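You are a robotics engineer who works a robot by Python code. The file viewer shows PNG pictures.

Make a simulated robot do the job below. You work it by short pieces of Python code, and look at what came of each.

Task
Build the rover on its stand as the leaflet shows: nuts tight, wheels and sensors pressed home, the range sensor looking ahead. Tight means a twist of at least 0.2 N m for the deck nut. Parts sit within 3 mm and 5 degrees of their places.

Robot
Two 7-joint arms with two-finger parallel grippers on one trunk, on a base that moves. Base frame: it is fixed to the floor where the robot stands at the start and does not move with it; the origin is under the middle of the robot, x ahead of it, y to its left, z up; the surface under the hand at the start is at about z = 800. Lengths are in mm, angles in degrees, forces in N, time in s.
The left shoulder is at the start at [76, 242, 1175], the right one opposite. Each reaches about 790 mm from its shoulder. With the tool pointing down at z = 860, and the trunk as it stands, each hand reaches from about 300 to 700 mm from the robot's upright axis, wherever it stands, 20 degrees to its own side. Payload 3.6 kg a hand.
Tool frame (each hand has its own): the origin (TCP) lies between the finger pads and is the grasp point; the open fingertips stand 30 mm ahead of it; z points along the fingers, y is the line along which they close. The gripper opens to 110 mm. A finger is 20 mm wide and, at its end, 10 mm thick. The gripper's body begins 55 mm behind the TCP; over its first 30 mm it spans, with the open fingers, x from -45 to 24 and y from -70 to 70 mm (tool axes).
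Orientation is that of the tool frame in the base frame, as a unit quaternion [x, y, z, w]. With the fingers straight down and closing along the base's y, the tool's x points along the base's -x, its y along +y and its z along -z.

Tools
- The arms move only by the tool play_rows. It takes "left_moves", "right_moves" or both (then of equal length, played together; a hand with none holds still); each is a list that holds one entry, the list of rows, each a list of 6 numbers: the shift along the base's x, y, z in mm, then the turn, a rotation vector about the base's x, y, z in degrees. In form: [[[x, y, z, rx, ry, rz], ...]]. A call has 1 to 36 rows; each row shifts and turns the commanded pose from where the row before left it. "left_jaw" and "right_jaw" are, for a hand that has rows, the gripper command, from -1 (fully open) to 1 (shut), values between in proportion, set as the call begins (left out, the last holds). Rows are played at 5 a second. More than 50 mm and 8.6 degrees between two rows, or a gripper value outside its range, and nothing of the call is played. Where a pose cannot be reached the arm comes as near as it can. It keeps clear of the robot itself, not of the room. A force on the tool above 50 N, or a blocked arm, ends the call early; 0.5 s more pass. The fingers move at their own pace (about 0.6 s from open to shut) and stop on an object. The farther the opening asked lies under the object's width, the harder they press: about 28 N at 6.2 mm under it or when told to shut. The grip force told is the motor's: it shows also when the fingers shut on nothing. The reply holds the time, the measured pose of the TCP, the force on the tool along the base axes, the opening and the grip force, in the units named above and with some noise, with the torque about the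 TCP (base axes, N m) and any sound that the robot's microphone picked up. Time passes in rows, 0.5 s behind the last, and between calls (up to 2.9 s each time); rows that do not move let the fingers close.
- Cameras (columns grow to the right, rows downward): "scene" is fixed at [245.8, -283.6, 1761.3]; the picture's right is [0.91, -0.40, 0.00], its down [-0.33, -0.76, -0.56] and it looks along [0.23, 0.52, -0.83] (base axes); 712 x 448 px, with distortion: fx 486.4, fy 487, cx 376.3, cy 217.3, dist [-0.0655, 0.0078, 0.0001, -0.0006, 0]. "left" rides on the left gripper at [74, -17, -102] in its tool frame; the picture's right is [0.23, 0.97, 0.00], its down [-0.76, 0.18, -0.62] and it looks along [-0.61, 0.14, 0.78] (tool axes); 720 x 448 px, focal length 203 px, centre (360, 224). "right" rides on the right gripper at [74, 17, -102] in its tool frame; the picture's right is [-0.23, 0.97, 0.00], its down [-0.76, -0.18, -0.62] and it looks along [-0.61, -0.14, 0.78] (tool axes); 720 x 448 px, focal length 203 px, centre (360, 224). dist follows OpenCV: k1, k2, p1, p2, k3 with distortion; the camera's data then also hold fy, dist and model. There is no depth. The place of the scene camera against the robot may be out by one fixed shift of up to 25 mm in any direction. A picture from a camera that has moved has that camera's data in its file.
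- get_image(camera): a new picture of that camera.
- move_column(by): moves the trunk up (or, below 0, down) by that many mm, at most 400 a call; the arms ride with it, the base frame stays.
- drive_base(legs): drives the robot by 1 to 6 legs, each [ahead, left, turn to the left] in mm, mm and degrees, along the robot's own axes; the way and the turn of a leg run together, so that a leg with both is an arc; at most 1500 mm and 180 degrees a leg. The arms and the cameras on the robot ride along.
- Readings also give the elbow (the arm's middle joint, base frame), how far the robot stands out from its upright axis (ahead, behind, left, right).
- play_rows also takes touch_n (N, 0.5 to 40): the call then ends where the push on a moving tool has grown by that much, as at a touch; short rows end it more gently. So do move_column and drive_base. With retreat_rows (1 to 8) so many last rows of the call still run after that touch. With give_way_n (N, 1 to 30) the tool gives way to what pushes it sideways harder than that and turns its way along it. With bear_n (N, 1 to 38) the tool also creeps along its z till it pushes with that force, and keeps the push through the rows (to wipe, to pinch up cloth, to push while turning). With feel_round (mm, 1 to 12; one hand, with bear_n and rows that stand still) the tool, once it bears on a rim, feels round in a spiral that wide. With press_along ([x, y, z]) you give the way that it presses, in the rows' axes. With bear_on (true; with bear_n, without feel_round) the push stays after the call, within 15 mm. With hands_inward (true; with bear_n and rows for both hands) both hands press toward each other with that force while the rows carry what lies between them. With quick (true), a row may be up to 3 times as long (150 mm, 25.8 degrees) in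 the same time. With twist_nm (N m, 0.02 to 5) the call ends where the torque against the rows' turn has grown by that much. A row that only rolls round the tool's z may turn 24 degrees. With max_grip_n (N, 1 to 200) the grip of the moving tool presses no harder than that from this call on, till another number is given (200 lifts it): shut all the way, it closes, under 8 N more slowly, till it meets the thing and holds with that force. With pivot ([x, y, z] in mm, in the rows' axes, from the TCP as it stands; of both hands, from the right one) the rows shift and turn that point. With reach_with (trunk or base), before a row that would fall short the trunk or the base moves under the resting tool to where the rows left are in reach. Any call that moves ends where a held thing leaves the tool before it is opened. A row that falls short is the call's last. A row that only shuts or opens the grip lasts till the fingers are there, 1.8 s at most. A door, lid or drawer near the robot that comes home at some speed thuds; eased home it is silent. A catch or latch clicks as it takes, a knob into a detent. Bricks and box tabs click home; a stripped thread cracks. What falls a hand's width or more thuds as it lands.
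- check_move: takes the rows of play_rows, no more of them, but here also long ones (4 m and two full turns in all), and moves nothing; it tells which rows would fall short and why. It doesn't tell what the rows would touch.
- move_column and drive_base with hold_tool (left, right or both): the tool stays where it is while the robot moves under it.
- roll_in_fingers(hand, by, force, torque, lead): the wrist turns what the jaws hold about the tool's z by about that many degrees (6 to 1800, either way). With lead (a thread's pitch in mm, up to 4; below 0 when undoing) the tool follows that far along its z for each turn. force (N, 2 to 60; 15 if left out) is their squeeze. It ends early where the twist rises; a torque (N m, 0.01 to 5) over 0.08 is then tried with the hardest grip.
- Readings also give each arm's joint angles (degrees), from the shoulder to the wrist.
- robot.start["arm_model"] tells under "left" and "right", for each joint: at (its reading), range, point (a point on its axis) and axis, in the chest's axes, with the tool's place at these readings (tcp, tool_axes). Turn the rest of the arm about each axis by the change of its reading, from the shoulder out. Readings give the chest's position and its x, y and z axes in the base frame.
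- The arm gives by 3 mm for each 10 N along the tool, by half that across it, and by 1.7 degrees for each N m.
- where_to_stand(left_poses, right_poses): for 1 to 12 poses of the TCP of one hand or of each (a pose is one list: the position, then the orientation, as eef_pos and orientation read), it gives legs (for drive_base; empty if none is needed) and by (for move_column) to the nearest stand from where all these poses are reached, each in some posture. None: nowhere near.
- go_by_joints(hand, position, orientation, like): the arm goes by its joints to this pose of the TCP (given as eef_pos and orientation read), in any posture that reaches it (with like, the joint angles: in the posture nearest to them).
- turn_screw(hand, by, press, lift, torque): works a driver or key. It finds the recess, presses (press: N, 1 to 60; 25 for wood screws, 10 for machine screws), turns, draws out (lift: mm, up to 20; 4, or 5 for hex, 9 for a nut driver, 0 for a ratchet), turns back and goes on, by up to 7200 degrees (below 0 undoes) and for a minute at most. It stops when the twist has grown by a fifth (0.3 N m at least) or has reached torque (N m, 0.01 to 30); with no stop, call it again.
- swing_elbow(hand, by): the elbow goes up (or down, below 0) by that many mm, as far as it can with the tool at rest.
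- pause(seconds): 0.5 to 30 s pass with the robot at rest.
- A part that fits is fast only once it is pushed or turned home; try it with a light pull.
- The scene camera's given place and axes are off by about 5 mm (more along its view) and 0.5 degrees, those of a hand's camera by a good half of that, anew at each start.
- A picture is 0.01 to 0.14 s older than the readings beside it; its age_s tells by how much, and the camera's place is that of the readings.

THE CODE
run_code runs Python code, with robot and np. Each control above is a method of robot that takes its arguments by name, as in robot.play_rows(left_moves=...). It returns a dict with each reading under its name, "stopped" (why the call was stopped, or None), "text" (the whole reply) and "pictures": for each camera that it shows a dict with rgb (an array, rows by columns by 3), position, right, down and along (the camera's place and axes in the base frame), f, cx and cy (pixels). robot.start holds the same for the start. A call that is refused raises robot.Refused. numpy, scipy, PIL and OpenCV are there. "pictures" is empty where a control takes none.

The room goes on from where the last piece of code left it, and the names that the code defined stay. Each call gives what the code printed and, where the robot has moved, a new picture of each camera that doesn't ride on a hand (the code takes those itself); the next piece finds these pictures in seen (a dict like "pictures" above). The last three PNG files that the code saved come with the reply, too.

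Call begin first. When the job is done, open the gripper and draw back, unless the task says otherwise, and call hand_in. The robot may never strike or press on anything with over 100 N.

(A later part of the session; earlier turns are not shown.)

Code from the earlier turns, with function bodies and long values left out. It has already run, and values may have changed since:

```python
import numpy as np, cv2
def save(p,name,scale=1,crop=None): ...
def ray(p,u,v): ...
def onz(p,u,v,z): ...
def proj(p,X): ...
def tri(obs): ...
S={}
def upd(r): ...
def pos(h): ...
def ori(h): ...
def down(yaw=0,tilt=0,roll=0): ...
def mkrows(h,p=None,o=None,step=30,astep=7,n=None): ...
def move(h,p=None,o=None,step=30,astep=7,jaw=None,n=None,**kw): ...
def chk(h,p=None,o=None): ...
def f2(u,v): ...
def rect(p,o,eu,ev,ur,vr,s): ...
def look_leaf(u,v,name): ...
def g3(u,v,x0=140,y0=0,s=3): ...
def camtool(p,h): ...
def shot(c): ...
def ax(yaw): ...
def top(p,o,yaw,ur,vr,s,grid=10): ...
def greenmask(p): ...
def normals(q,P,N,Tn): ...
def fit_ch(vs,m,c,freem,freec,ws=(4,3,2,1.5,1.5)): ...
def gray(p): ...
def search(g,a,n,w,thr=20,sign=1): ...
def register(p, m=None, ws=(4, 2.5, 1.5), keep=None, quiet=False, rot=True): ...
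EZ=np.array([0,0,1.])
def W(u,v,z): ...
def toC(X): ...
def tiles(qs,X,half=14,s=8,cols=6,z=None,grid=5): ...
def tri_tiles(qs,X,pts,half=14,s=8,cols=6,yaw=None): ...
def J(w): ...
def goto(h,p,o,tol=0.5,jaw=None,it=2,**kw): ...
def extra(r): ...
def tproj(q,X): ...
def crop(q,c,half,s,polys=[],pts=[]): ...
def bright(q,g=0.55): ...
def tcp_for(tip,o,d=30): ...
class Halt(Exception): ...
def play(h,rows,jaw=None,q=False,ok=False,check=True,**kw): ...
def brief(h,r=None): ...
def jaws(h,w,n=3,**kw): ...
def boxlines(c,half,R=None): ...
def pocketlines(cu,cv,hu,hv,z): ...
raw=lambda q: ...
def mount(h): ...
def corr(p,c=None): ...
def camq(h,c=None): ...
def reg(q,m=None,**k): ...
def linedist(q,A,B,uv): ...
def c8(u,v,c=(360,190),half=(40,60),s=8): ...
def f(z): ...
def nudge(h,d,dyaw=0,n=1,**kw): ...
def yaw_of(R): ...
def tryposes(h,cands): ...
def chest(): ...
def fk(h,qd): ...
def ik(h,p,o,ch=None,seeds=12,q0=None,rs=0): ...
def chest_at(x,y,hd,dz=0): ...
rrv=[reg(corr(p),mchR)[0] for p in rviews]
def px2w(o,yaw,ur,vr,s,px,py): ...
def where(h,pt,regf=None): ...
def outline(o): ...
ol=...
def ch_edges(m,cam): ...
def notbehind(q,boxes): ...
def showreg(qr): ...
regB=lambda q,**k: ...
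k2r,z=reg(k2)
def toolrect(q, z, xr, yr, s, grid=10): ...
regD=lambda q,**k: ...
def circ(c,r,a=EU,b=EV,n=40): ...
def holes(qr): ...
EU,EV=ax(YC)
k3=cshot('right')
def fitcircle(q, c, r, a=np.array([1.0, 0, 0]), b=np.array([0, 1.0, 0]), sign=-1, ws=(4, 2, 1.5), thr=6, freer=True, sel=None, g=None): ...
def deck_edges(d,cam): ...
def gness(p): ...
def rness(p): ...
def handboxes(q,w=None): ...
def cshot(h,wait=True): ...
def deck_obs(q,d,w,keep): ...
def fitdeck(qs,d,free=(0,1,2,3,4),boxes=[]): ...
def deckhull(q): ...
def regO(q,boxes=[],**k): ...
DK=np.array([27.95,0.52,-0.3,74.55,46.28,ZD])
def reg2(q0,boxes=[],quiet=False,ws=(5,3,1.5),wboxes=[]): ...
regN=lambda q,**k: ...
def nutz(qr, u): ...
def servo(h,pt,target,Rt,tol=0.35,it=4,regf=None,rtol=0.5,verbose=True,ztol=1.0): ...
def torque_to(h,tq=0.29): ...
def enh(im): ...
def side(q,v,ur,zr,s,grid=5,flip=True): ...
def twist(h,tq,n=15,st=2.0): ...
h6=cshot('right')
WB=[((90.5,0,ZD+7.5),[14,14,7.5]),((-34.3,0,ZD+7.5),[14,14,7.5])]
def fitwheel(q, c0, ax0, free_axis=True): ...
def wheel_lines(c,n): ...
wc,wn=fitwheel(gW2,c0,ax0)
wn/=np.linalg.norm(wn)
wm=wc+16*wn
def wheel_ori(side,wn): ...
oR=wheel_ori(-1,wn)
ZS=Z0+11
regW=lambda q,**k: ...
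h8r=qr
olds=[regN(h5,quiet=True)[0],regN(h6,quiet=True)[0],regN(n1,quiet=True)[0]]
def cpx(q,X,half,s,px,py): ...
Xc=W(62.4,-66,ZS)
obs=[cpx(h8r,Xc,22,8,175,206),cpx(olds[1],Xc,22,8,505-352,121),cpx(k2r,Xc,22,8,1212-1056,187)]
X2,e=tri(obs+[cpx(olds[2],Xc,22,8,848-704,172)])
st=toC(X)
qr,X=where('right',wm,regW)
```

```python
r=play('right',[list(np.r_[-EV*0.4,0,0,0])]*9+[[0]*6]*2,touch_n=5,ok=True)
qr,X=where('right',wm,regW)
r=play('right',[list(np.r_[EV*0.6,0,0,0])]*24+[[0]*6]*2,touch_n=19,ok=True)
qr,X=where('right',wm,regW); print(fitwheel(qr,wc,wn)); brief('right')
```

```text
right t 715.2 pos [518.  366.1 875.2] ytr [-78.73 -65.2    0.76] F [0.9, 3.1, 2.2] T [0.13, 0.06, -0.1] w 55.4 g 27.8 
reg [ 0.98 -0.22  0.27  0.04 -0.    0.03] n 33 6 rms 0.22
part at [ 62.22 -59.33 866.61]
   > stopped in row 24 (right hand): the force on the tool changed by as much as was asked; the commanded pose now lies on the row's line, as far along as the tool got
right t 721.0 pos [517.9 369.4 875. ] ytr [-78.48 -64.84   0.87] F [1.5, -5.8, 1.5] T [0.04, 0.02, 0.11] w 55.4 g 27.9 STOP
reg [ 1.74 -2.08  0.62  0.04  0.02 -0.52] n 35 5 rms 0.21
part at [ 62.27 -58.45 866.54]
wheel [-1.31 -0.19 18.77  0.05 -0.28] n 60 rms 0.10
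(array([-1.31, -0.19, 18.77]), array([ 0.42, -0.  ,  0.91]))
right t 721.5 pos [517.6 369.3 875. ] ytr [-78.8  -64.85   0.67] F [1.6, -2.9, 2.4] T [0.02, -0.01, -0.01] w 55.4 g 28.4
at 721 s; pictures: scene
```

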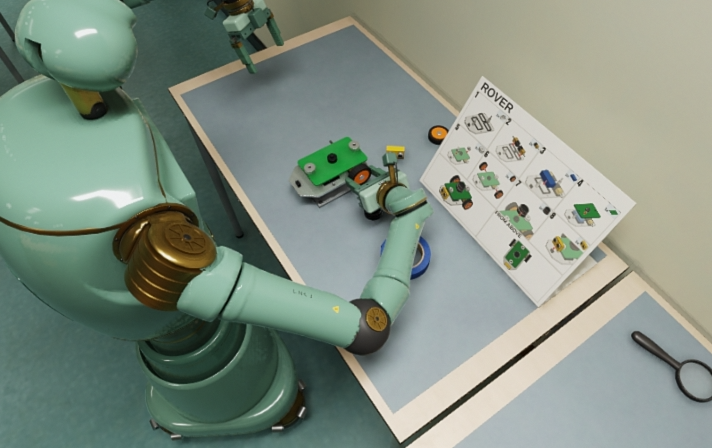

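```python
jaws('right',80)
move('right',pos('right')-40*EV+[0,0,25],step=10)
move('right',W(40,-200,980),down(-79,-30),step=25)
move('right',[450,100,1000],down(-79),step=35)
WB.append(((62.2,-66,ZS),[30,9,30]))
print(S['left_joint angles'])
move('left',W(140,120,1000),down(0,10),step=35)
l1=cshot('left')
try:
    move('left',W(230,40,960),down(0,30),step=25)
except Halt as e: print(e)
l2=cshot('left'); save(l2,'a.png',2,(0,0,720,320)); print(S['left_joint angles'])
```

```text
right t 722.9 pos [518.3 369.6 876.3] ytr [-78.77 -64.74   0.58] F [-0.3, 0.0, 0.2] T [-0.02, 0.0, 0.02] w 80.3 g 0.1 
right t 724.5 pos [525.8 330.9 900. ] ytr [-78.31 -65.12   1.11] F [-0.5, -0.4, -0.8] T [0.01, 0.02, 0.01] w 80.3 g 0.1 
right t 726.1 pos [517.4 255.7 977.6] ytr [-79.35 -29.87   0.24] F [0.4, -0.2, -0.1] T [0.0, -0.01, 0.02] w 80.3 g 0.1 
right t 727.6 pos [ 451.3   97.8 1003.9] ytr [-78.97  -0.18  -0.15] F [0.2, -0.4, 0.4] T [0.01, 0.0, 0.0] w 80.3 g 0.1 
[87.9, 71.4, -70.9, 109.7, 126.6, -96.5, 5.8]
left t 729.9 pos [552.2 589.8 999.4] ytr [-0.02  9.98  0.23] F [-0.2, -0.8, -1.0] T [-0.01, 0.01, 0.03] w 109.9 g 0.2 
left t 732.1 pos [660.2 528.6 960.5] ytr [ 0.09 29.91  0.09] F [0.4, 0.0, -0.5] T [-0.06, 0.04, 0.01] w 109.9 g 0.0 
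[91.6, 12.1, -85.0, 62.7, 84.2, -79.0, 65.6]
at 733 s; pictures: scene, a.png
```

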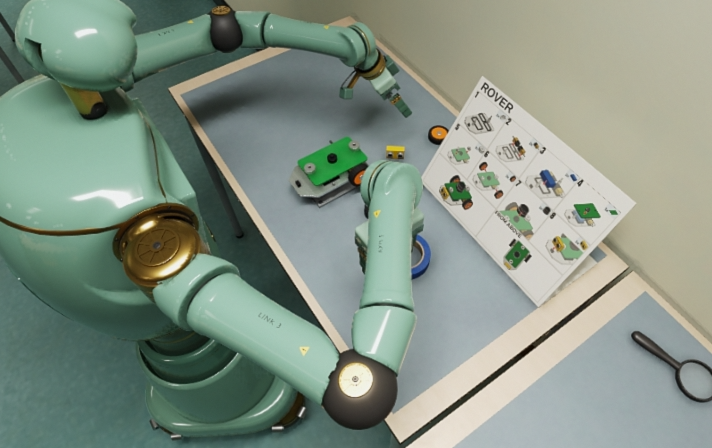

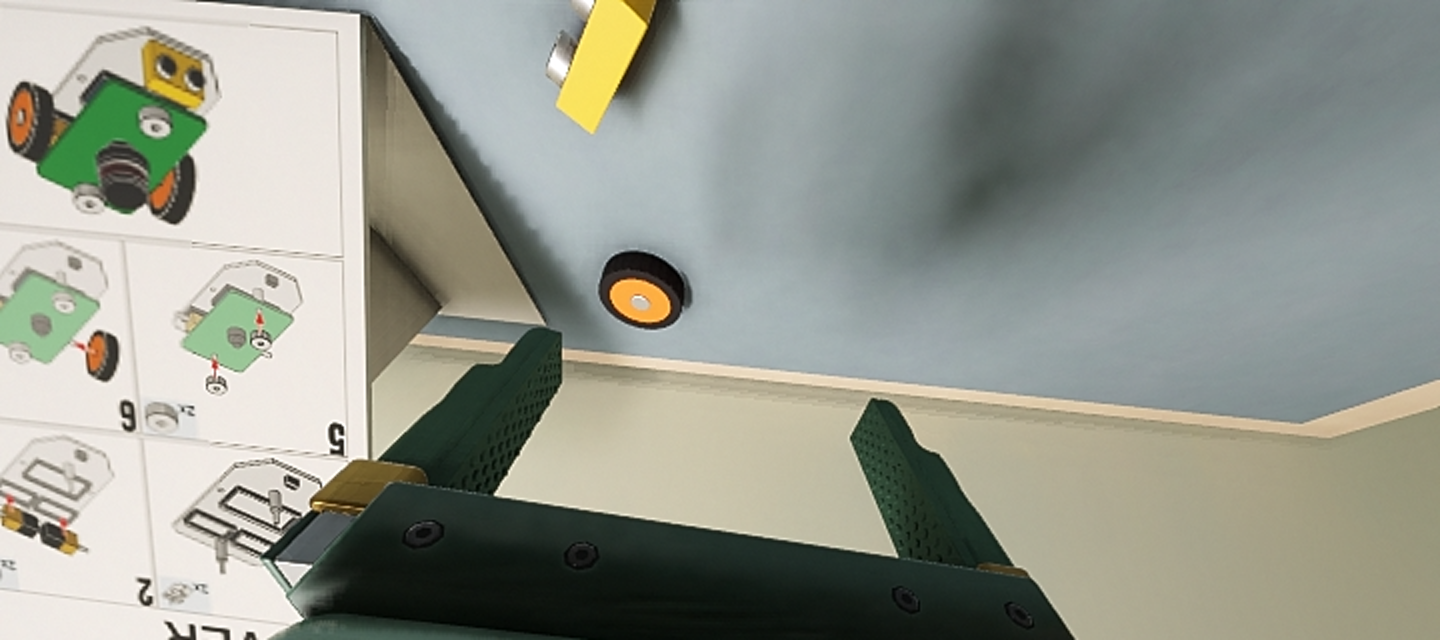

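```python
Cw=onz(l2,641/2,299/2,816.4); print(Cw); Cw,_=fitcircle(l2,Cw,21)
print('leaflet corner',onz(l2,372/2,15/2,800.6),'prop back',onz(l2,546/2,325/2,800.6),'table back',onz(l2,700/2,372/2,800))
print('sensor',onz(l2,593/2,132/2,830),onz(l2,556/2,106/2,830))
for yaw in (0,-20,-35):
  for tilt in(25,35):
    o=down(yaw,tilt); p=tcp_for([Cw[0]+4,Cw[1],807],o)
    print(yaw,tilt,[(round(a),b.round().tolist(),round(e[2])) for a,b,e in ik('left',p,o,q0=S['left_joint angles'],seeds=3)][:2])
oL=wheel_ori(1,wn)
print([(round(a),b.round().tolist(),round(e[2])) for a,b,e in ik('left',W(62.4,60,ZS)-oL.apply(wm),oL,seeds=12)])
```

```text
[779.99 478.61 816.4 ]
circle [782.74 477.64 816.4 ] r 21.32 n 48 rms 0.15
leaflet corner [664.72 362.67 800.6 ] prop back [859.99 394.5  800.6 ] table back [884.07 533.98 800.  ]
sensor [666.75 459.28 830.  ] [660.62 445.11 830.  ]
0 25 []
0 35 []
-20 25 []
-20 35 []
-35 25 []
-35 35 []
[(61, [51.0, 38.0, -53.0, 82.0, -83.0, 71.0, -98.0], 989), (53, [76.0, 44.0, -94.0, 82.0, -42.0, 52.0, -111.0], 1071), (48, [39.0, 25.0, -26.0, 82.0, -112.0, 92.0, -101.0], 933), (1, [102.0, -22.0, 140.0, 82.0, -26.0, -125.0, 68.0], 1164)]
at 733 s; pictures: none, as the robot has not moved
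```

```python
for bx,by,hd in [(20,290,-20),(10,340,-25),(10,340,-15)]:
    ch=chest_at(bx,by,hd); print(bx,by,hd)
    for yaw in (0,-20):
        o=down(yaw,25); p=tcp_for([Cw[0]+4,Cw[1],807],o)
        print('  pick',yaw,[(round(a),b.round().tolist(),round(e[2])) for a,b,e in ik('left',p,o,ch,q0=S['left_joint angles'],seeds=5)][:3])
    print('  put',[(round(a),b.round().tolist(),round(e[2])) for a,b,e in ik('left',W(62.4,60,ZS)-oL.apply(wm),oL,ch,seeds=6)][:3])
```

```text
20 290 -20
  pick 0 [(59, [79.0, 48.0, -88.0, 62.0, 83.0, -62.0, 60.0], 1097), (32, [93.0, 46.0, -115.0, 62.0, 93.0, -50.0, 61.0], 1137), (14, [92.0, -9.0, 113.0, 62.0, -62.0, -53.0, -30.0], 1124)]
  pick -20 [(57, [78.0, 50.0, -86.0, 59.0, 93.0, -56.0, 28.0], 1096), (17, [88.0, -6.0, 107.0, 59.0, -47.0, -66.0, -48.0], 1109), (9, [102.0, 3.0, 138.0, 59.0, -81.0, -46.0, -59.0], 1171)]
  put [(41, [-19.0, 38.0, 34.0, 103.0, -99.0, 94.0, -109.0], 957), (41, [-11.0, 28.0, 40.0, 103.0, -117.0, 112.0, -114.0], 918), (6, [-60.0, 75.0, 32.0, 103.0, -32.0, 54.0, -131.0], 1130)]
10 340 -25
  pick 0 [(60, [78.0, 49.0, -87.0, 64.0, 81.0, -64.0, 66.0], 1096), (35, [91.0, 48.0, -112.0, 64.0, 89.0, -53.0, 67.0], 1133), (14, [92.0, -9.0, 114.0, 64.0, -64.0, -52.0, -27.0], 1126)]
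  pick -20 [(60, [77.0, 52.0, -85.0, 62.0, 90.0, -57.0, 35.0], 1096), (45, [86.0, 52.0, -102.0, 62.0, 96.0, -50.0, 35.0], 1120), (17, [89.0, -6.0, 108.0, 62.0, -48.0, -65.0, -47.0], 1112)]
  put [(35, [-16.0, 26.0, 40.0, 109.0, -112.0, 102.0, -106.0], 920), (16, [-50.0, 64.0, 29.0, 109.0, -50.0, 51.0, -114.0], 1089), (0, [-33.0, 112.0, -31.0, 109.0, 35.0, 61.0, 172.0], 1235)]
10 340 -15
  pick 0 [(44, [79.0, 29.0, -82.0, 46.0, 81.0, -65.0, 56.0], 1080), (43, [87.0, 28.0, -104.0, 46.0, 94.0, -56.0, 57.0], 1109), (12, [97.0, -9.0, 135.0, 46.0, -104.0, -40.0, -10.0], 1145)]
  pick -20 [(42, [77.0, 31.0, -78.0, 44.0, 89.0, -61.0, 26.0], 1077), (13, [87.0, -10.0, 106.0, 44.0, -58.0, -60.0, -34.0], 1105), (4, [99.0, -2.0, 143.0, 44.0, -99.0, -43.0, -38.0], 1151)]
  put [(38, [-1.0, 81.0, -26.0, 106.0, -33.0, 43.0, -120.0], 1112), (38, [-4.0, 32.0, 22.0, 106.0, -113.0, 97.0, -101.0], 917), (1, [-54.0, 128.0, -9.0, 106.0, 43.0, 64.0, 171.0], 1236)]
at 733 s; pictures: none, as the robot has not moved
```

```python
move('left',W(120,120,1010),down(0,15),step=35)
move('left',W(0,290,1030),down(10,10),step=35)
ch=chest_at(8,338,-22); o=down(-10,25); p=tcp_for([Cw[0]+4,Cw[1],807],o)
print([(round(a),b.round().tolist(),round(e[2])) for a,b,e in ik('left',p,o,ch,q0=[79,48,-88,62,-97,62,-120],seeds=1)])
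r=upd(robot.drive_base(legs=[[10,0,0],[0,0,-33]])); extra(r); print(S['robot x, y, heading']); brief('left'); brief('right')
```

```text
left t 734.0 pos [ 535.7  586.1 1008.1] ytr [-0.32 15.06 -0.19] F [0.0, 0.1, 0.4] T [0.0, 0.0, 0.04] w 109.9 g 0.1 
left t 735.6 pos [ 385.1  726.2 1032. ] ytr [10.04 10.01 -0.19] F [-0.1, -0.4, -0.5] T [-0.01, 0.0, 0.02] w 109.9 g 0.1 
[(16, [94.0, 43.0, -119.0, 59.0, -104.0, 46.0, -156.0], 1140)]
[12.9, 339.0, -21.4]
left t 738.0 pos [ 544.2  459.3 1031.2] ytr [-22.46   9.95  -0.01] F [0.2, 1.4, 0.4] T [0.0, -0.02, 0.0] w 109.9 g 0.1 
right t 738.0 pos [ 261.2 -105.2 1003.2] ytr [-111.76   -0.26   -0.38] F [0.2, 0.7, -0.4] T [0.02, 0.0, 0.0] w 80.3 g 0.1
at 738 s; pictures: scene
```

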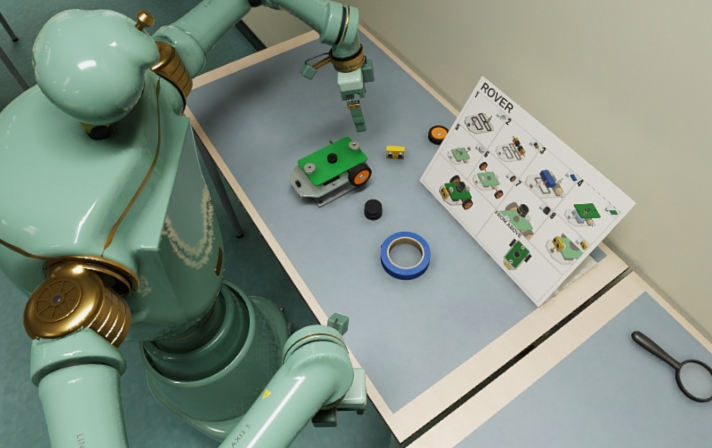

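```python
ow=down(-5,25); fw=ax(-5)[0]
move('left',[700,490,960],ow,step=30,jaw=J(78))
move('left',tcp_for([Cw[0]+2,Cw[1],850],ow),ow,step=15,touch_n=6)
w3=cshot('left'); C3,r3=fitcircle(w3,[Cw[0],Cw[1],816.4],21,ws=(10,5,2,1.5))
save(crop(bright(w3),(360,150),(200,140),3,[(proj(w3,circ([C3[0],C3[1],z],r)),(255,0,0)) for z,r in((816.4,29),(800.6,29),(816.4,21))]),'a.png')
```

```text
left t 740.3 pos [700.5 489.2 960.5] ytr [-5.15 24.85 -0.04] F [0.4, -1.0, -0.2] T [0.0, -0.01, 0.0] w 77.8 g 0.0 
left t 745.1 pos [771.5 478.8 877.4] ytr [-5.15 24.85 -0.04] F [0.4, 0.4, -0.5] T [0.02, 0.02, 0.01] w 77.8 g 0.1 
circle [779.5  479.24 816.4 ] r 21.10 n 48 rms 0.16
at 746 s; pictures: scene, a.png
```

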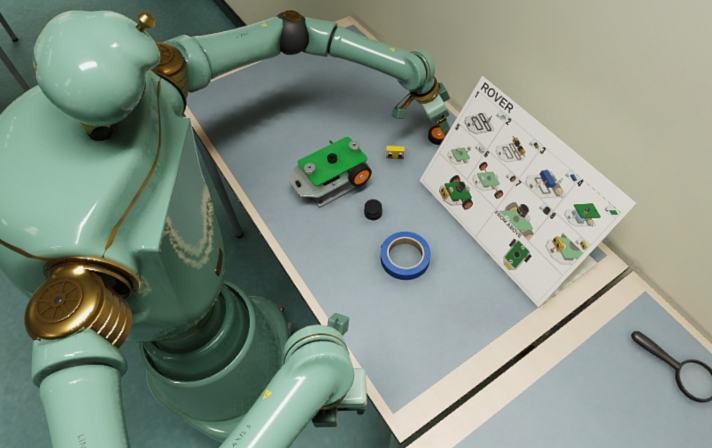

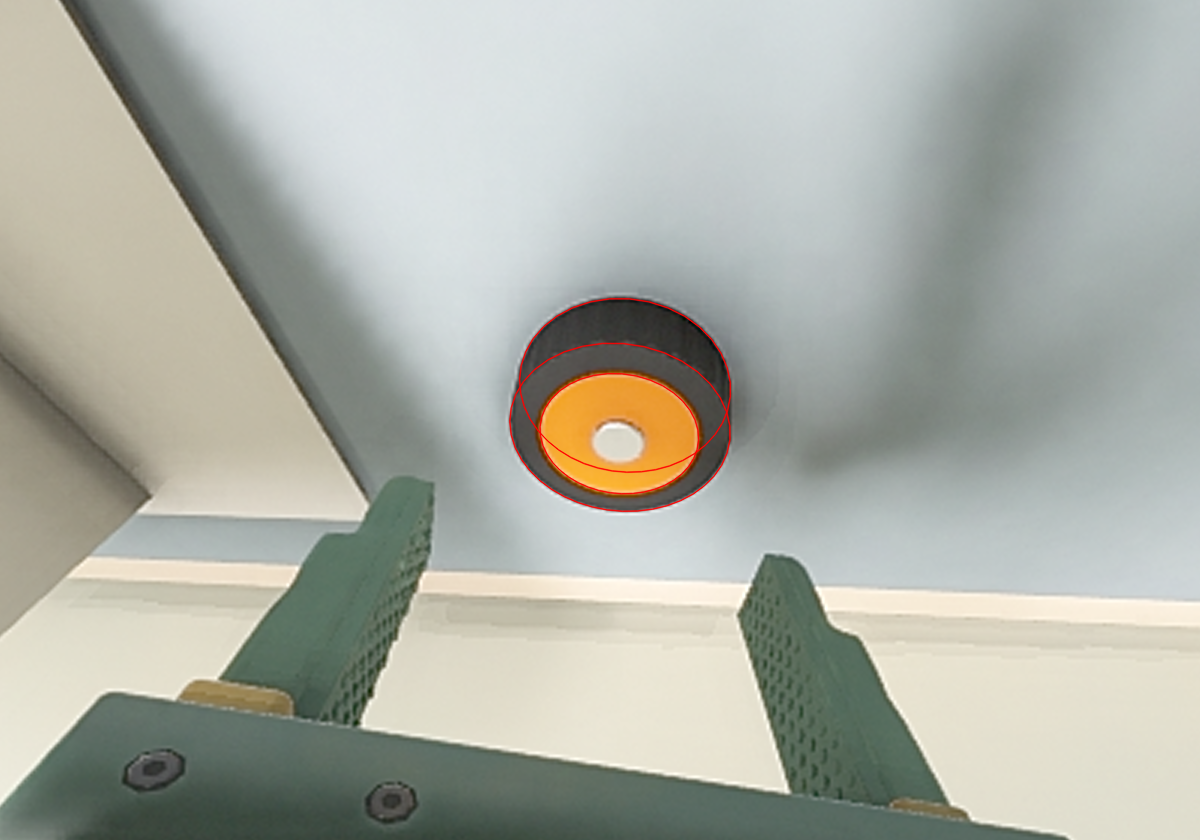

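```python
tg=tcp_for(np.array([C3[0],C3[1],806.3])+4*fw,ow)
move('left',tg+[0,0,20],ow,step=8,touch_n=5)
move('left',tg+[0,0,8],ow,step=4,touch_n=5)
play('left',[[0,0,-1,0,0,0]]*13,touch_n=2.5,ok=True)
nudge('left',[0,0,1.8])
jaws('left',0,max_grip_n=200)
gW=cshot('left'); brief('left')
move('left',pos('left')+[-5,0,40],step=8)
gW2=cshot('left')
ax0=gW['rot'].inv().apply([0,0,-1]); c0=gW['rot'].inv().apply(C3-gW['tcp']); print(c0,ax0)
fitwheel(gW,c0,ax0); wcL,wnL=fitwheel(gW2,c0,ax0)
save(crop(bright(gW2),(360,190),(70,60),8,[(tproj(gW2,l),(255,0,0)) for l in wheel_lines(wcL,wnL)]),'a.png')
```

```text
left t 747.1 pos [772.8 479.4 852.5] ytr [-4.73 25.31  0.12] F [0.2, -0.6, 0.2] T [-0.03, 0.0, -0.01] w 77.8 g 0.2 
left t 748.0 pos [771.6 479.1 842.8] ytr [-5.06 24.73  0.05] F [0.3, -0.6, -1.1] T [0.02, 0.03, 0.0] w 77.8 g 0.1 
   > stopped in row 13 (left hand): the force on the tool changed by as much as was asked; the commanded pose now lies on the row's line, as far along as the tool got
left t 751.2 pos [769.6 480.6 832.1] ytr [-5.06 24.73  0.05] F [-0.4, -0.9, -0.8] T [-0.01, -0.02, 0.0] w 77.8 g 0.1 STOP
left t 752.5 pos [770.4 480.1 832.9] ytr [-5.06 24.73  0.05] F [0.2, 0.7, 0.1] T [-0.02, -0.01, 0.02] w 77.8 g 0.1 
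left t 753.7 pos [770.4 480.  833.1] ytr [-5.06 24.73  0.05] F [0.3, -0.2, 1.2] T [0.03, -0.01, -0.01] w 55.9 g 28.0 
left t 754.2 pos [770.4 480.  833.1] ytr [-5.06 24.73  0.05] F [0.1, 0.7, 1.3] T [0.0, 0.0, 0.0] w 55.9 g 27.9 
left t 755.9 pos [765.3 479.9 873.4] ytr [-5.06 24.73  0.05] F [-0.2, -0.5, -0.5] T [-0.03, 0.02, -0.05] w 55.9 g 27.8 
[-1.3   0.02 18.99] [ 0.42 -0.    0.91]
wheel [-1.83  0.   18.56  0.66 -0.35] n 60 rms 0.13
wheel [-1.83  0.01 18.52  0.64 -0.38] n 60 rms 0.13
at 756 s; pictures: scene, a.png
```

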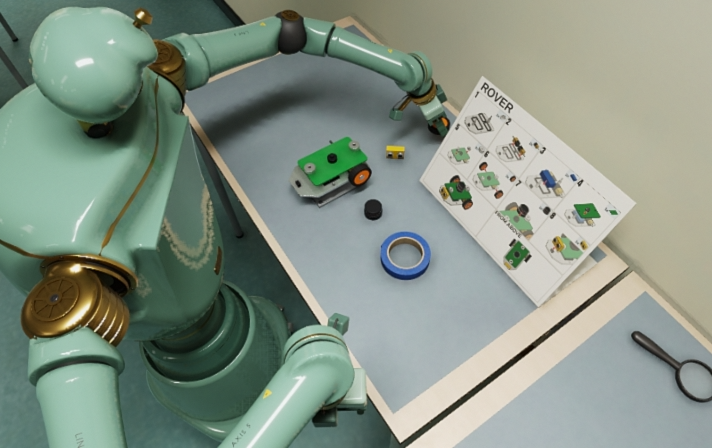

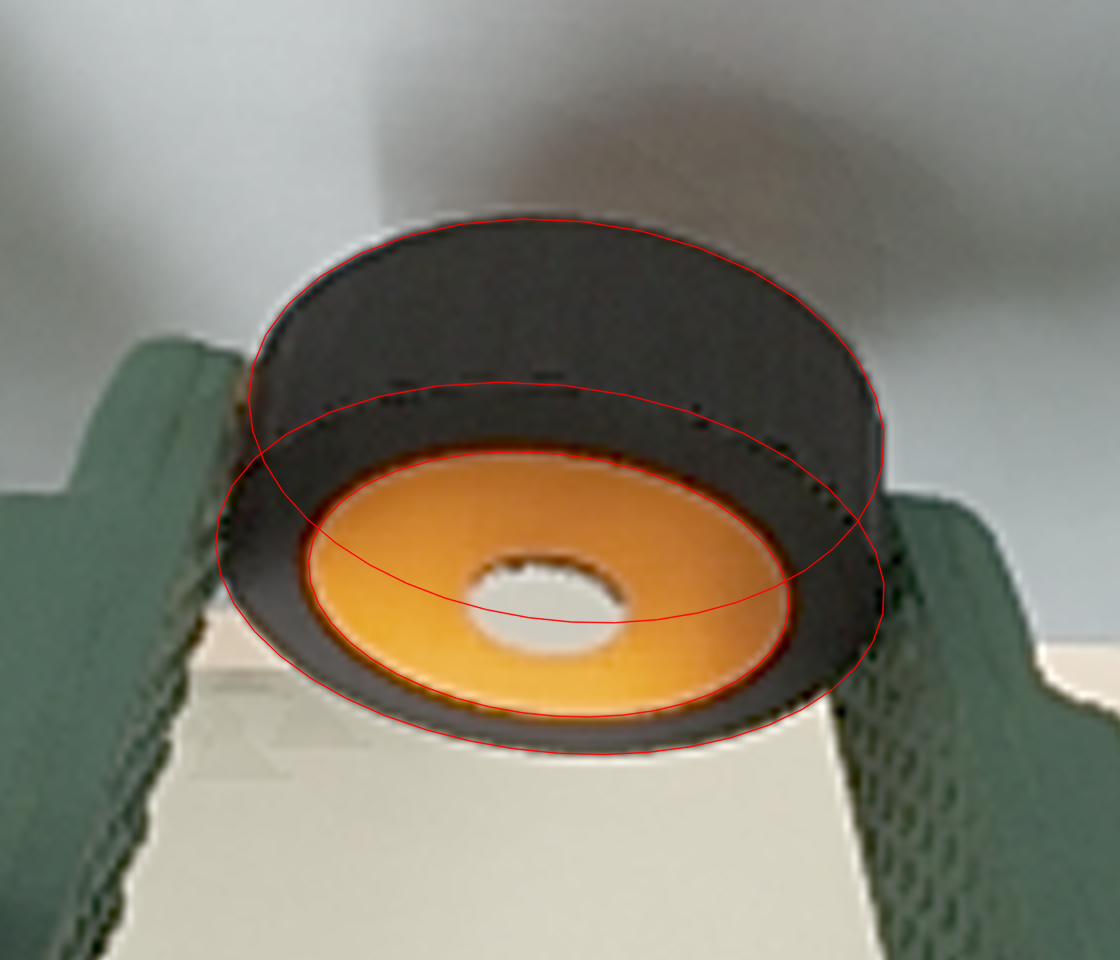

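```python
move('left',[700,500,980],ow,step=25)
move('left',[540,470,1030],down(-10,5),step=30)
r=upd(robot.drive_base(legs=[[0,0,32],[-12,0,0]])); extra(r); print(S['robot x, y, heading']); brief('left'); brief('right'); print(S['left_joint angles'])
wnL=(ax0+wnL)/2; wnL/=np.linalg.norm(wnL); wmL=wcL+16*wnL; oL=wheel_ori(1,wnL)
r=robot.check_move(left_moves=[mkrows('left',W(55,200,970),oL)]); print(r['text'])
solL=ik('left',W(55,200,990),oL,q0=[60,45,-65,90,-70,65,-100],seeds=1); print(solL)
```

```text
left t 758.0 pos [698.6 500.1 980.1] ytr [-5.31 25.09  0.13] F [-0.9, 1.0, 0.1] T [-0.01, 0.03, 0.03] w 55.9 g 27.6 
left t 759.7 pos [ 542.7  470.9 1029.4] ytr [-9.76  5.08 -0.14] F [0.1, 0.3, -0.3] T [0.0, 0.03, 0.0] w 55.9 g 27.6 
[-5.2, 339.8, 9.6]
left t 762.3 pos [ 385.1  724.6 1031.6] ytr [21.12  5.2  -0.27] F [0.2, -0.8, -0.2] T [-0.02, -0.01, 0.01] w 55.9 g 28.3 
right t 762.3 pos [ 441.4   86.8 1003.6] ytr [-80.51  -0.19  -0.31] F [-0.2, -0.4, -0.2] T [0.03, 0.0, 0.0] w 80.3 g 0.1 
[104.8, 66.4, -89.0, 116.3, 127.4, -112.5, 98.2]
every row is in reach
[(np.float64(55.63542365714042), array([  58.36,   57.93,  -51.75,   88.36,  -70.76,   81.71, -101.27]), array([ 137.66,  860.99, 1070.51]))]
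at 762 s; pictures: scene
```

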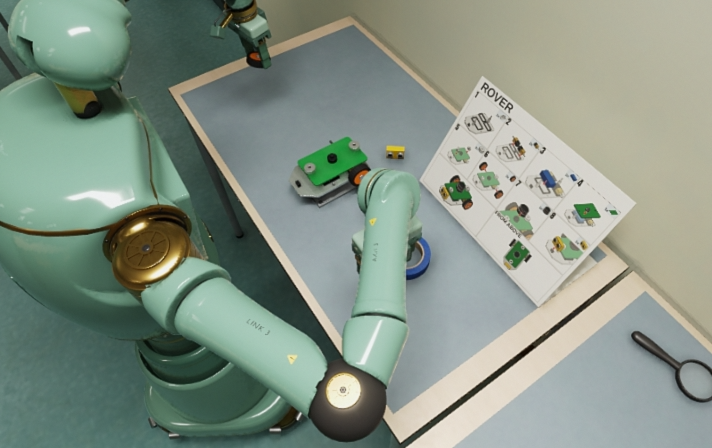

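```python
r=upd(robot.go_by_joints(hand='left',position=[float(x) for x in W(55,200,990)],orientation=[float(x) for x in oL.as_quat()],like=[float(x) for x in solL[0][1]])); extra(r); brief('left'); print(S['left_joint angles'])
assert not r['stopped']
move('left',W(62.4,122,ZS+2)-oL.apply(wmL),oL,step=20)
h9=cshot('left'); wcL,wn_=fitwheel(h9,wcL,wnL); wmL=wcL+16*wnL
wbox=[(wcL+8*wnL,[30,30,19])]
qr,z=regW(h9,ws=(8,5,3,1.5)); h9r=qr
save(crop(qr,(360,160),(150,110),4,[],[(a,(255,0,0)) for a in proj(qr,np.vstack([deck_edges(DK,qr['position'])[0],outline(ol)[0]]))]),'b.png')
olds=[regN(h6,quiet=True)[0],rrv[3],regN(k3,quiet=True)[0]]
Xc=W(62.4,66,ZS)
save(np.hstack([crop(bright(q,0.8),proj(q,Xc)[0],(22,22),8,[(proj(q,circ(W(62.4,70,ZS+.3),3,EU,EZ)),(255,0,0))]) for q in [h9r]+olds]),'a.png')
```

```text
Traceback (most recent call last):
  File "code106", line 2, in <module>
    r=upd(robot.go_by_joints(hand='left',position=[float(x) for x in W(55,200,990)],orientation=[float(x) for x in oL.as_quat()],like=[float(x) for x in solL[0][1]])); extra(r); brief('left'); print(S['left_joint angles'])
          ~~~~~~~~~~~~~~~~~~^^^^^^^^^^^^^^^^^^^^^^^^^^^^^^^^^^^^^^^^^^^^^^^^^^^^^^^^^^^^^^^^^^^^^^^^^^^^^^^^^^^^^^^^^^^^^^^^^^^^^^^^^^^^^^^^^^^^^^^^^^^^^^^^^^^^^^^^^
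Refused: it found no way there; nothing moved
at 762 s; pictures: scene
```

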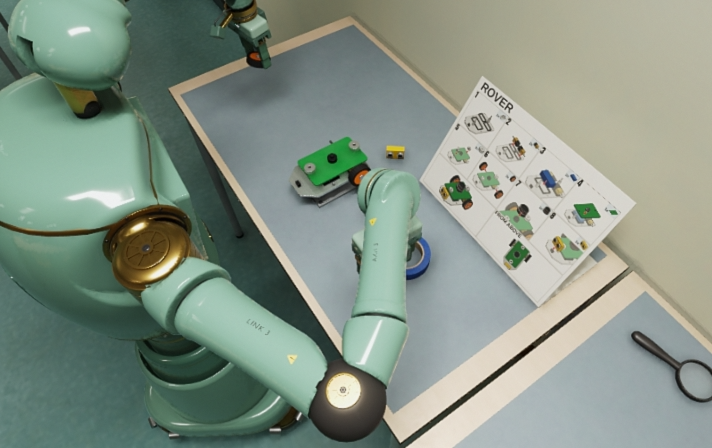

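```python
def chkpath(h,poses):
    p=pos(h);o=ori(h);rows=[]
    for P,O in poses:
        dp=np.array(P)-p; dr=(O*o.inv()).as_rotvec(degrees=True); rows.append([float(x) for x in np.r_[dp,dr]]); p=np.array(P);o=O
    t=robot.check_move(**{h+'_moves':[rows]})['text']; print(t); return 'every row' in t
chkpath('left',[(W(55,200,970),oL),(W(62.4,122,ZS+2)-oL.apply(wmL),oL),(W(62.4,50,ZS)-oL.apply(wmL),oL)])
print(ik('left',W(62.4,58,ZS)-oL.apply(wmL),oL,q0=[60,45,-80,85,110,-65,120],seeds=1))
```

```text
every row is in reach
[(np.float64(30.11325573124074), array([ 45.98,  36.95, -45.94,  81.03, 133.89, -74.25, 122.42]), array([172.97, 784.48, 980.35]))]
at 762 s; pictures: scene
```

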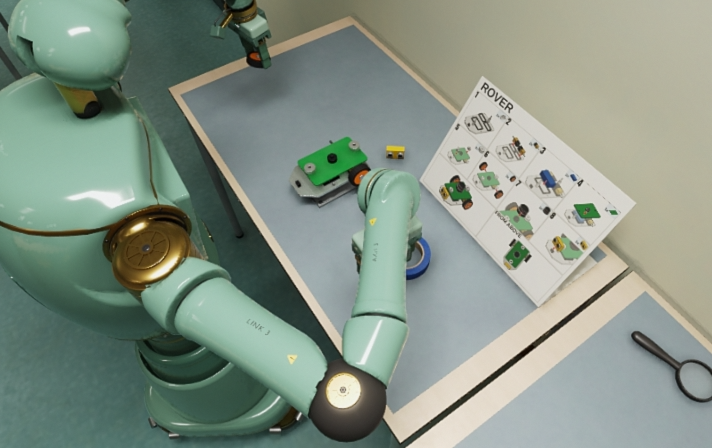

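```python
move('left',W(55,200,970),oL,step=25,astep=6); print(S['left_joint angles'],S['left_elbow'])
move('left',W(62.4,122,ZS+2)-oL.apply(wmL),oL,step=15); print(S['left_joint angles'],S['left_elbow'])
h9=cshot('left'); wcL,wn_=fitwheel(h9,wcL,wnL); wmL=wcL+16*wnL
wbox=[(wcL+8*wnL,[30,30,19])]
qr,z=regW(h9,ws=(8,5,3,1.5)); h9r=qr
save(crop(qr,(360,160),(150,110),4,[],[(a,(255,0,0)) for a in proj(qr,np.vstack([deck_edges(DK,qr['position'])[0],outline(ol)[0]]))]),'b.png')
olds=[regN(h6,quiet=True)[0],k2r,regN(k3,quiet=True)[0]]
Xc=W(62.4,66,ZS)
save(np.hstack([crop(bright(q,0.8),proj(q,Xc)[0],(22,22),8,[(proj(q,circ(W(62.4,70,ZS+.3),3,EU,EZ)),(255,0,0))]) for q in [h9r]+olds]),'a.png')
```

```text
left t 766.2 pos [458.4 651.4 969.7] ytr [101.35 -65.51   0.55] F [-0.1, 0.4, 0.2] T [0.01, 0.03, -0.02] w 55.9 g 28.1 
[69.3, 60.3, -71.6, 86.5, 163.7, -74.3, 113.9] [147.2, 867.9, 1096.4]
left t 768.3 pos [472.5 607.6 875.7] ytr [100.4  -65.48   0.13] F [0.6, 0.4, 0.3] T [0.0, -0.03, 0.0] w 55.9 g 28.8 
[53.5, 47.3, -59.2, 77.6, 151.1, -73.7, 110.7] [167.2, 824.3, 1022.6]
wheel [-1.92  0.04 18.75  0.61 -0.07] n 60 rms 0.14
reg [-1.22 -0.03  1.15 -0.02  0.02 -0.47] n 24 24 rms 0.33
at 769 s; pictures: scene, b.png, a.png
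```

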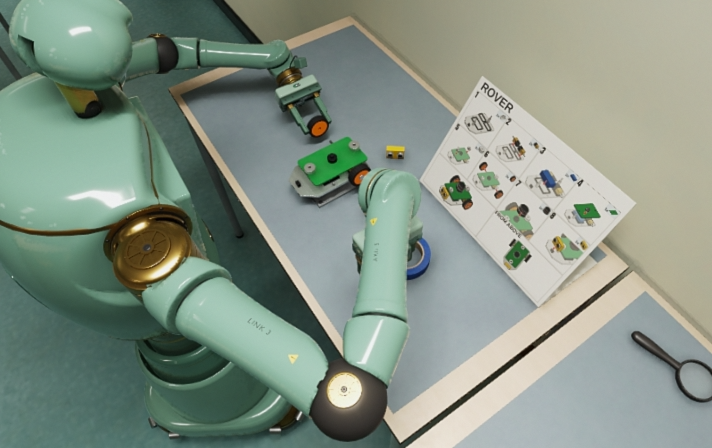

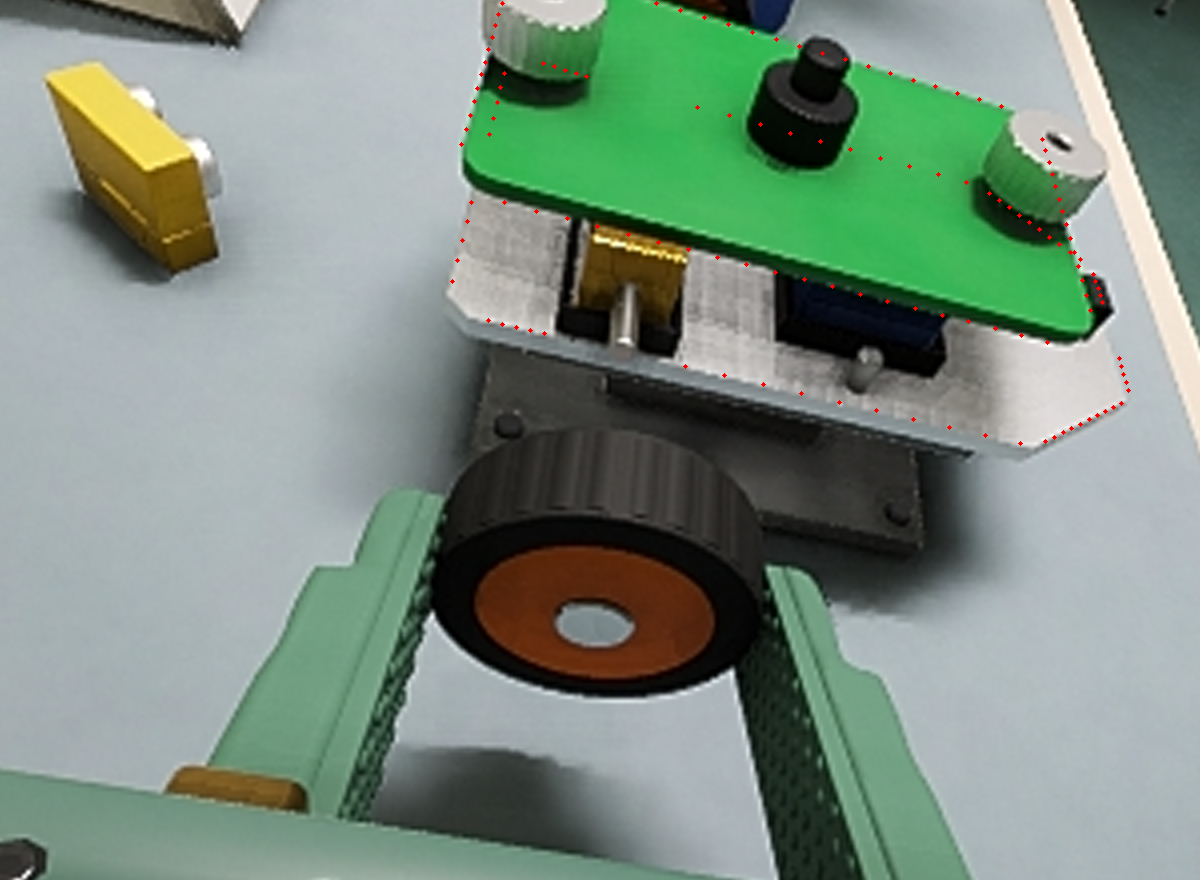

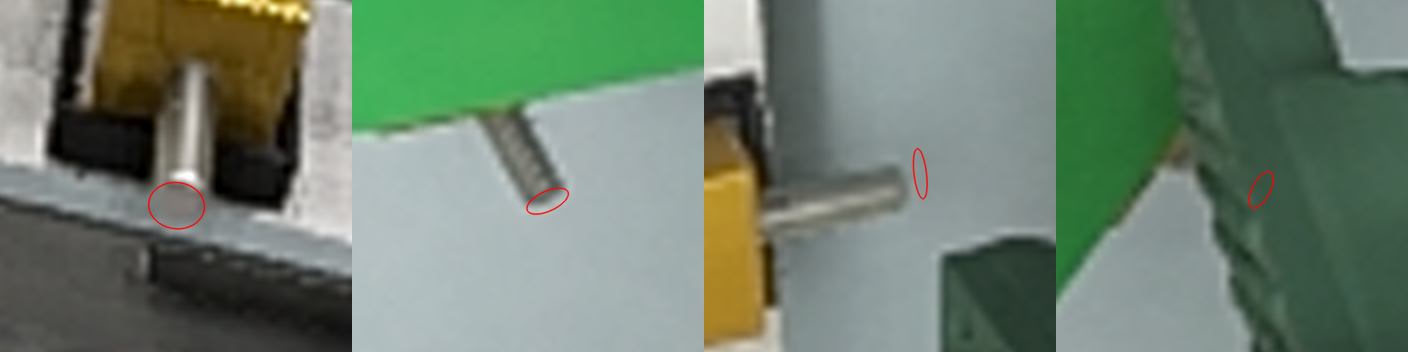

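```python
qr=servo('left',wmL,W(62.0,82,866.7),oL,regf=regW,it=1)
qr=servo('left',wmL,W(62.0,74,866.7),oL,regf=regW,it=3,tol=0.7,ztol=0.5)
r=play('left',[list(np.r_[-EV*1.0,0,0,0])]*21,touch_n=4,ok=True)
qr,X=where('left',wmL,regW); fitwheel(qr,wcL,wnL)
save(crop(qr,(360,160),(120,90),5,[],[(a,(255,0,0)) for a in proj(qr,np.vstack([deck_edges(DK,qr['position'])[0],outline(ol)[0]]))]),'b.png')
```

```text
reg [-1.24  0.13  1.31 -0.03  0.02 -0.3 ] n 26 24 rms 0.46
  err uvz [  0.1  -40.06  -0.85] rot [ 0.11 -0.11  0.61]
reg [-2.22  1.25  0.73  0.02  0.14 -0.03] n 25 21 rms 0.39
  err uvz [-0.08  0.1  -0.22] rot [-0.31 -0.12 -0.34]
left t 771.5 pos [481.8 566.7 875.9] ytr [100.86 -65.17  -0.18] F [1.3, 0.9, -0.7] T [0.02, -0.01, 0.0] w 55.9 g 27.6 
reg [-0.97  0.82  0.17  0.02  0.14  0.01] n 26 22 rms 0.40
  err uvz [ 0.09 -8.26 -0.5 ] rot [-0.43 -0.1  -0.49]
reg [-0.83  0.48  0.34 -0.05  0.02 -0.03] n 23 17 rms 0.21
  err uvz [-0.83 -0.3  -0.09] rot [0.28 0.27 0.01]
reg [-1.41  0.4   1.03 -0.    0.04  0.01] n 23 20 rms 0.40
  err uvz [0.69 0.32 0.52] rot [-0.12 -0.32  0.03]
reg [-1.42  0.41  0.85  0.    0.08  0.01] n 22 22 rms 0.34
  err uvz [0.31 0.32 0.3 ] rot [0.16 0.14 0.01]
left t 775.2 pos [482.4 559.5 875. ] ytr [100.24 -65.66  -0.44] F [-0.1, -0.5, -0.5] T [0.03, 0.02, 0.01] w 55.9 g 27.8 
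   > heard: snap
   > stopped in row 20 (left hand): the force on the tool changed by as much as was asked; the commanded pose now lies on the row's line, as far along as the tool got
left t 779.7 pos [485.  544.  875.7] ytr [100.37 -65.47  -0.38] F [-0.9, 2.2, -1.0] T [0.12, 0.01, -0.01] w 55.9 g 28.1 STOP
reg [-0.47  0.55  0.22  0.    0.05  0.42] n 23 18 rms 0.23
part at [ 61.8  58.2 866.4]
wheel [-1.89  0.02 18.72  0.62 -0.07] n 60 rms 0.01
at 780 s; pictures: scene, b.png
```

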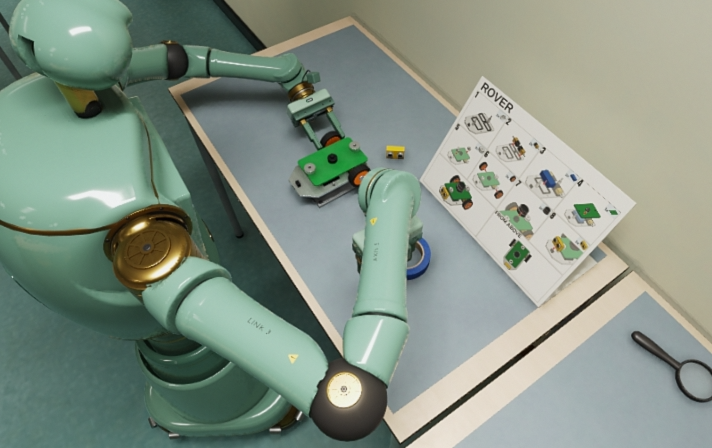

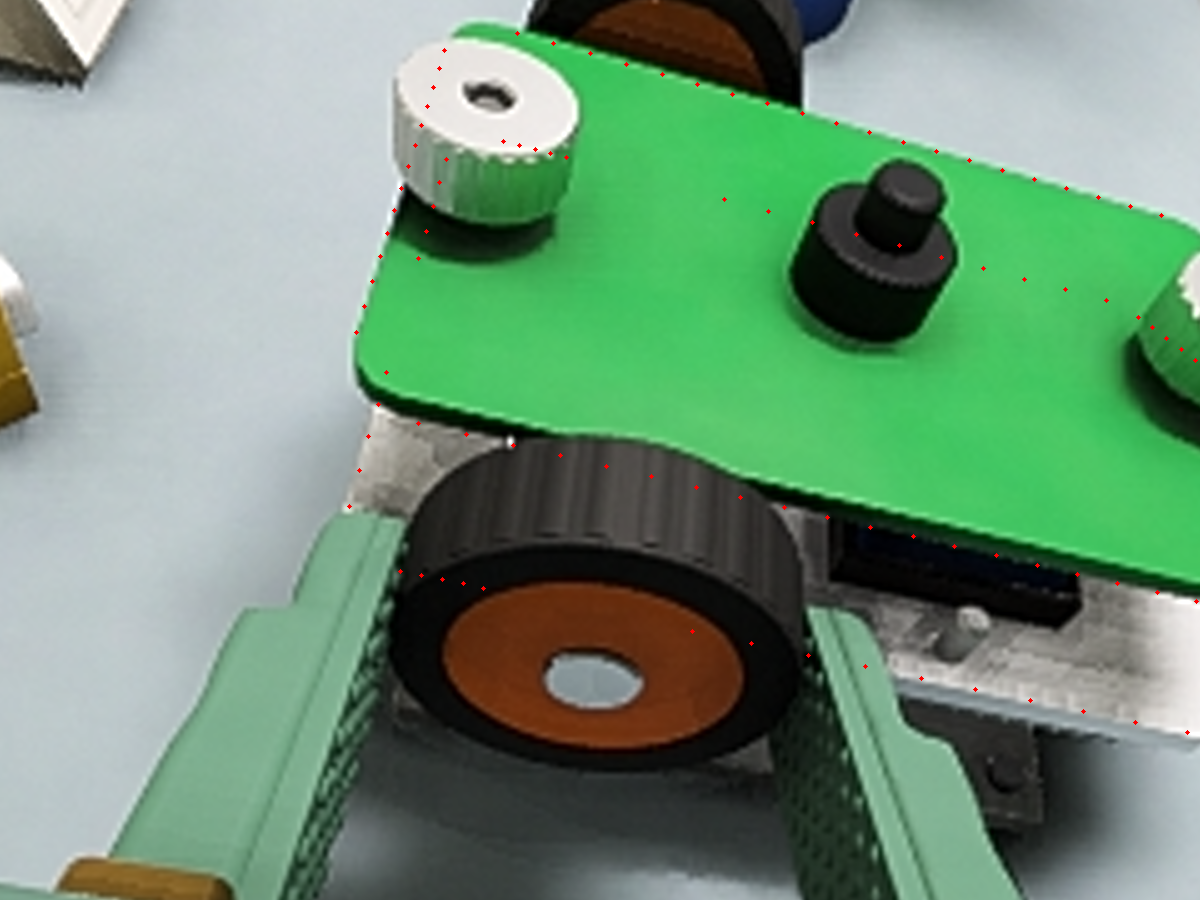

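```python
r=play('left',[list(np.r_[EV*0.4,0,0,0])]*13+[[0]*6]*2,touch_n=6,ok=True)
qr,X=where('left',wmL,regW)
r=play('left',[list(np.r_[-EV*0.6,0,0,0])]*22+[[0]*6]*2,touch_n=16,ok=True)
qr,X=where('left',wmL,regW); fitwheel(qr,wcL,wnL); brief('left')
if np.linalg.norm(S['left_contact_force'])>5:
    play('left',[list(np.r_[EV*0.5,0,0,0])]*6)
jaws('left',80)
move('left',pos('left')+40*EV+[0,0,25],step=10)
move('left',W(40,220,990),down(70,-40),step=25)
move('left',W(10,290,1030),down(10,0),step=25)
WB.append(((62.0,66,ZS),[30,9,30]))
```

```text
> stopped in row 14 (left hand): the force on the tool changed by as much as was asked; the commanded pose now lies on the row's line, as far along as the tool got
left t 783.6 pos [484.3 545.9 876.3] ytr [100.39 -65.61  -0.35] F [-0.2, -1.4, -2.1] T [0.08, 0.0, 0.06] w 55.9 g 28.5 STOP
reg [-0.56  0.25 -0.42  0.01  0.23  0.09] n 23 22 rms 0.42
part at [ 61.69  59.7  866.36]
   > stopped in row 20 (left hand): the force on the tool changed by as much as was asked; the commanded pose now lies on the row's line, as far along as the tool got
left t 788.7 pos [485.  543.1 876.1] ytr [100.21 -65.19  -0.6 ] F [-0.5, 4.1, 0.5] T [-0.03, 0.0, -0.04] w 55.9 g 27.8 STOP
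reg [-0.39  1.21 -0.26 -0.    0.26  0.52] n 22 22 rms 0.34
part at [ 61.71  58.16 866.02]
wheel [-1.9   0.02 18.71  0.55 -0.13] n 60 rms 0.12
left t 789.2 pos [484.9 543.2 876. ] ytr [100.77 -65.31  -0.04] F [0.6, 2.5, -2.0] T [0.15, -0.01, 0.01] w 55.9 g 27.9 
left t 790.1 pos [483.6 540.4 875.6] ytr [ 99.85 -65.57  -1.18] F [-0.1, 0.8, 1.0] T [-0.01, 0.03, 0.0] w 79.9 g 0.1 
left t 791.5 pos [475.1 580.3 901.6] ytr [100.03 -65.61  -1.07] F [0.0, 0.6, 0.7] T [-0.02, -0.04, -0.01] w 79.9 g 0.0 
left t 793.3 pos [440.6 670.7 987.6] ytr [ 69.97 -40.1    0.23] F [0.1, 0.8, 0.5] T [0.0, 0.0, 0.02] w 79.9 g 0.1 
left t 796.0 pos [ 396.2  729.1 1029.8] ytr [ 9.98 -0.09  0.24] F [0.6, -0.7, 0.1] T [-0.01, 0.01, 0.02] w 79.9 g 0.1
at 796 s; pictures: scene
```

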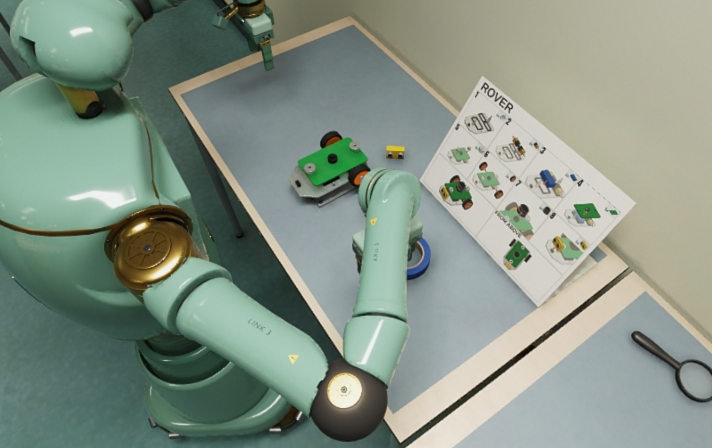

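```python
move('right',[500,280,970],down(-79),step=35,jaw=J(66))
d1=cshot('right')
move('right',[518,315,885],down(-79),step=20,touch_n=6)
d2=cshot('right')
save(np.hstack([top(bright(q,0.6),[517,320,829],0,(-45,45),(-45,45),8) for q in(d1,d2)]),'a.png'); save(bright(d2,0.7),'b.png',3,(140,0,600,300))
```

```text
right t 797.6 pos [498.1 280.9 970. ] ytr [-79.13   0.29  -0.35] F [0.7, -0.2, -0.3] T [0.02, -0.01, -0.04] w 66.4 g 0.0 
right t 802.2 pos [518.6 316.5 884.4] ytr [-79.13   0.06  -0.25] F [-0.3, -0.5, 0.2] T [-0.02, 0.0, -0.01] w 66.4 g 0.0
at 803 s; pictures: scene, a.png, b.png
```

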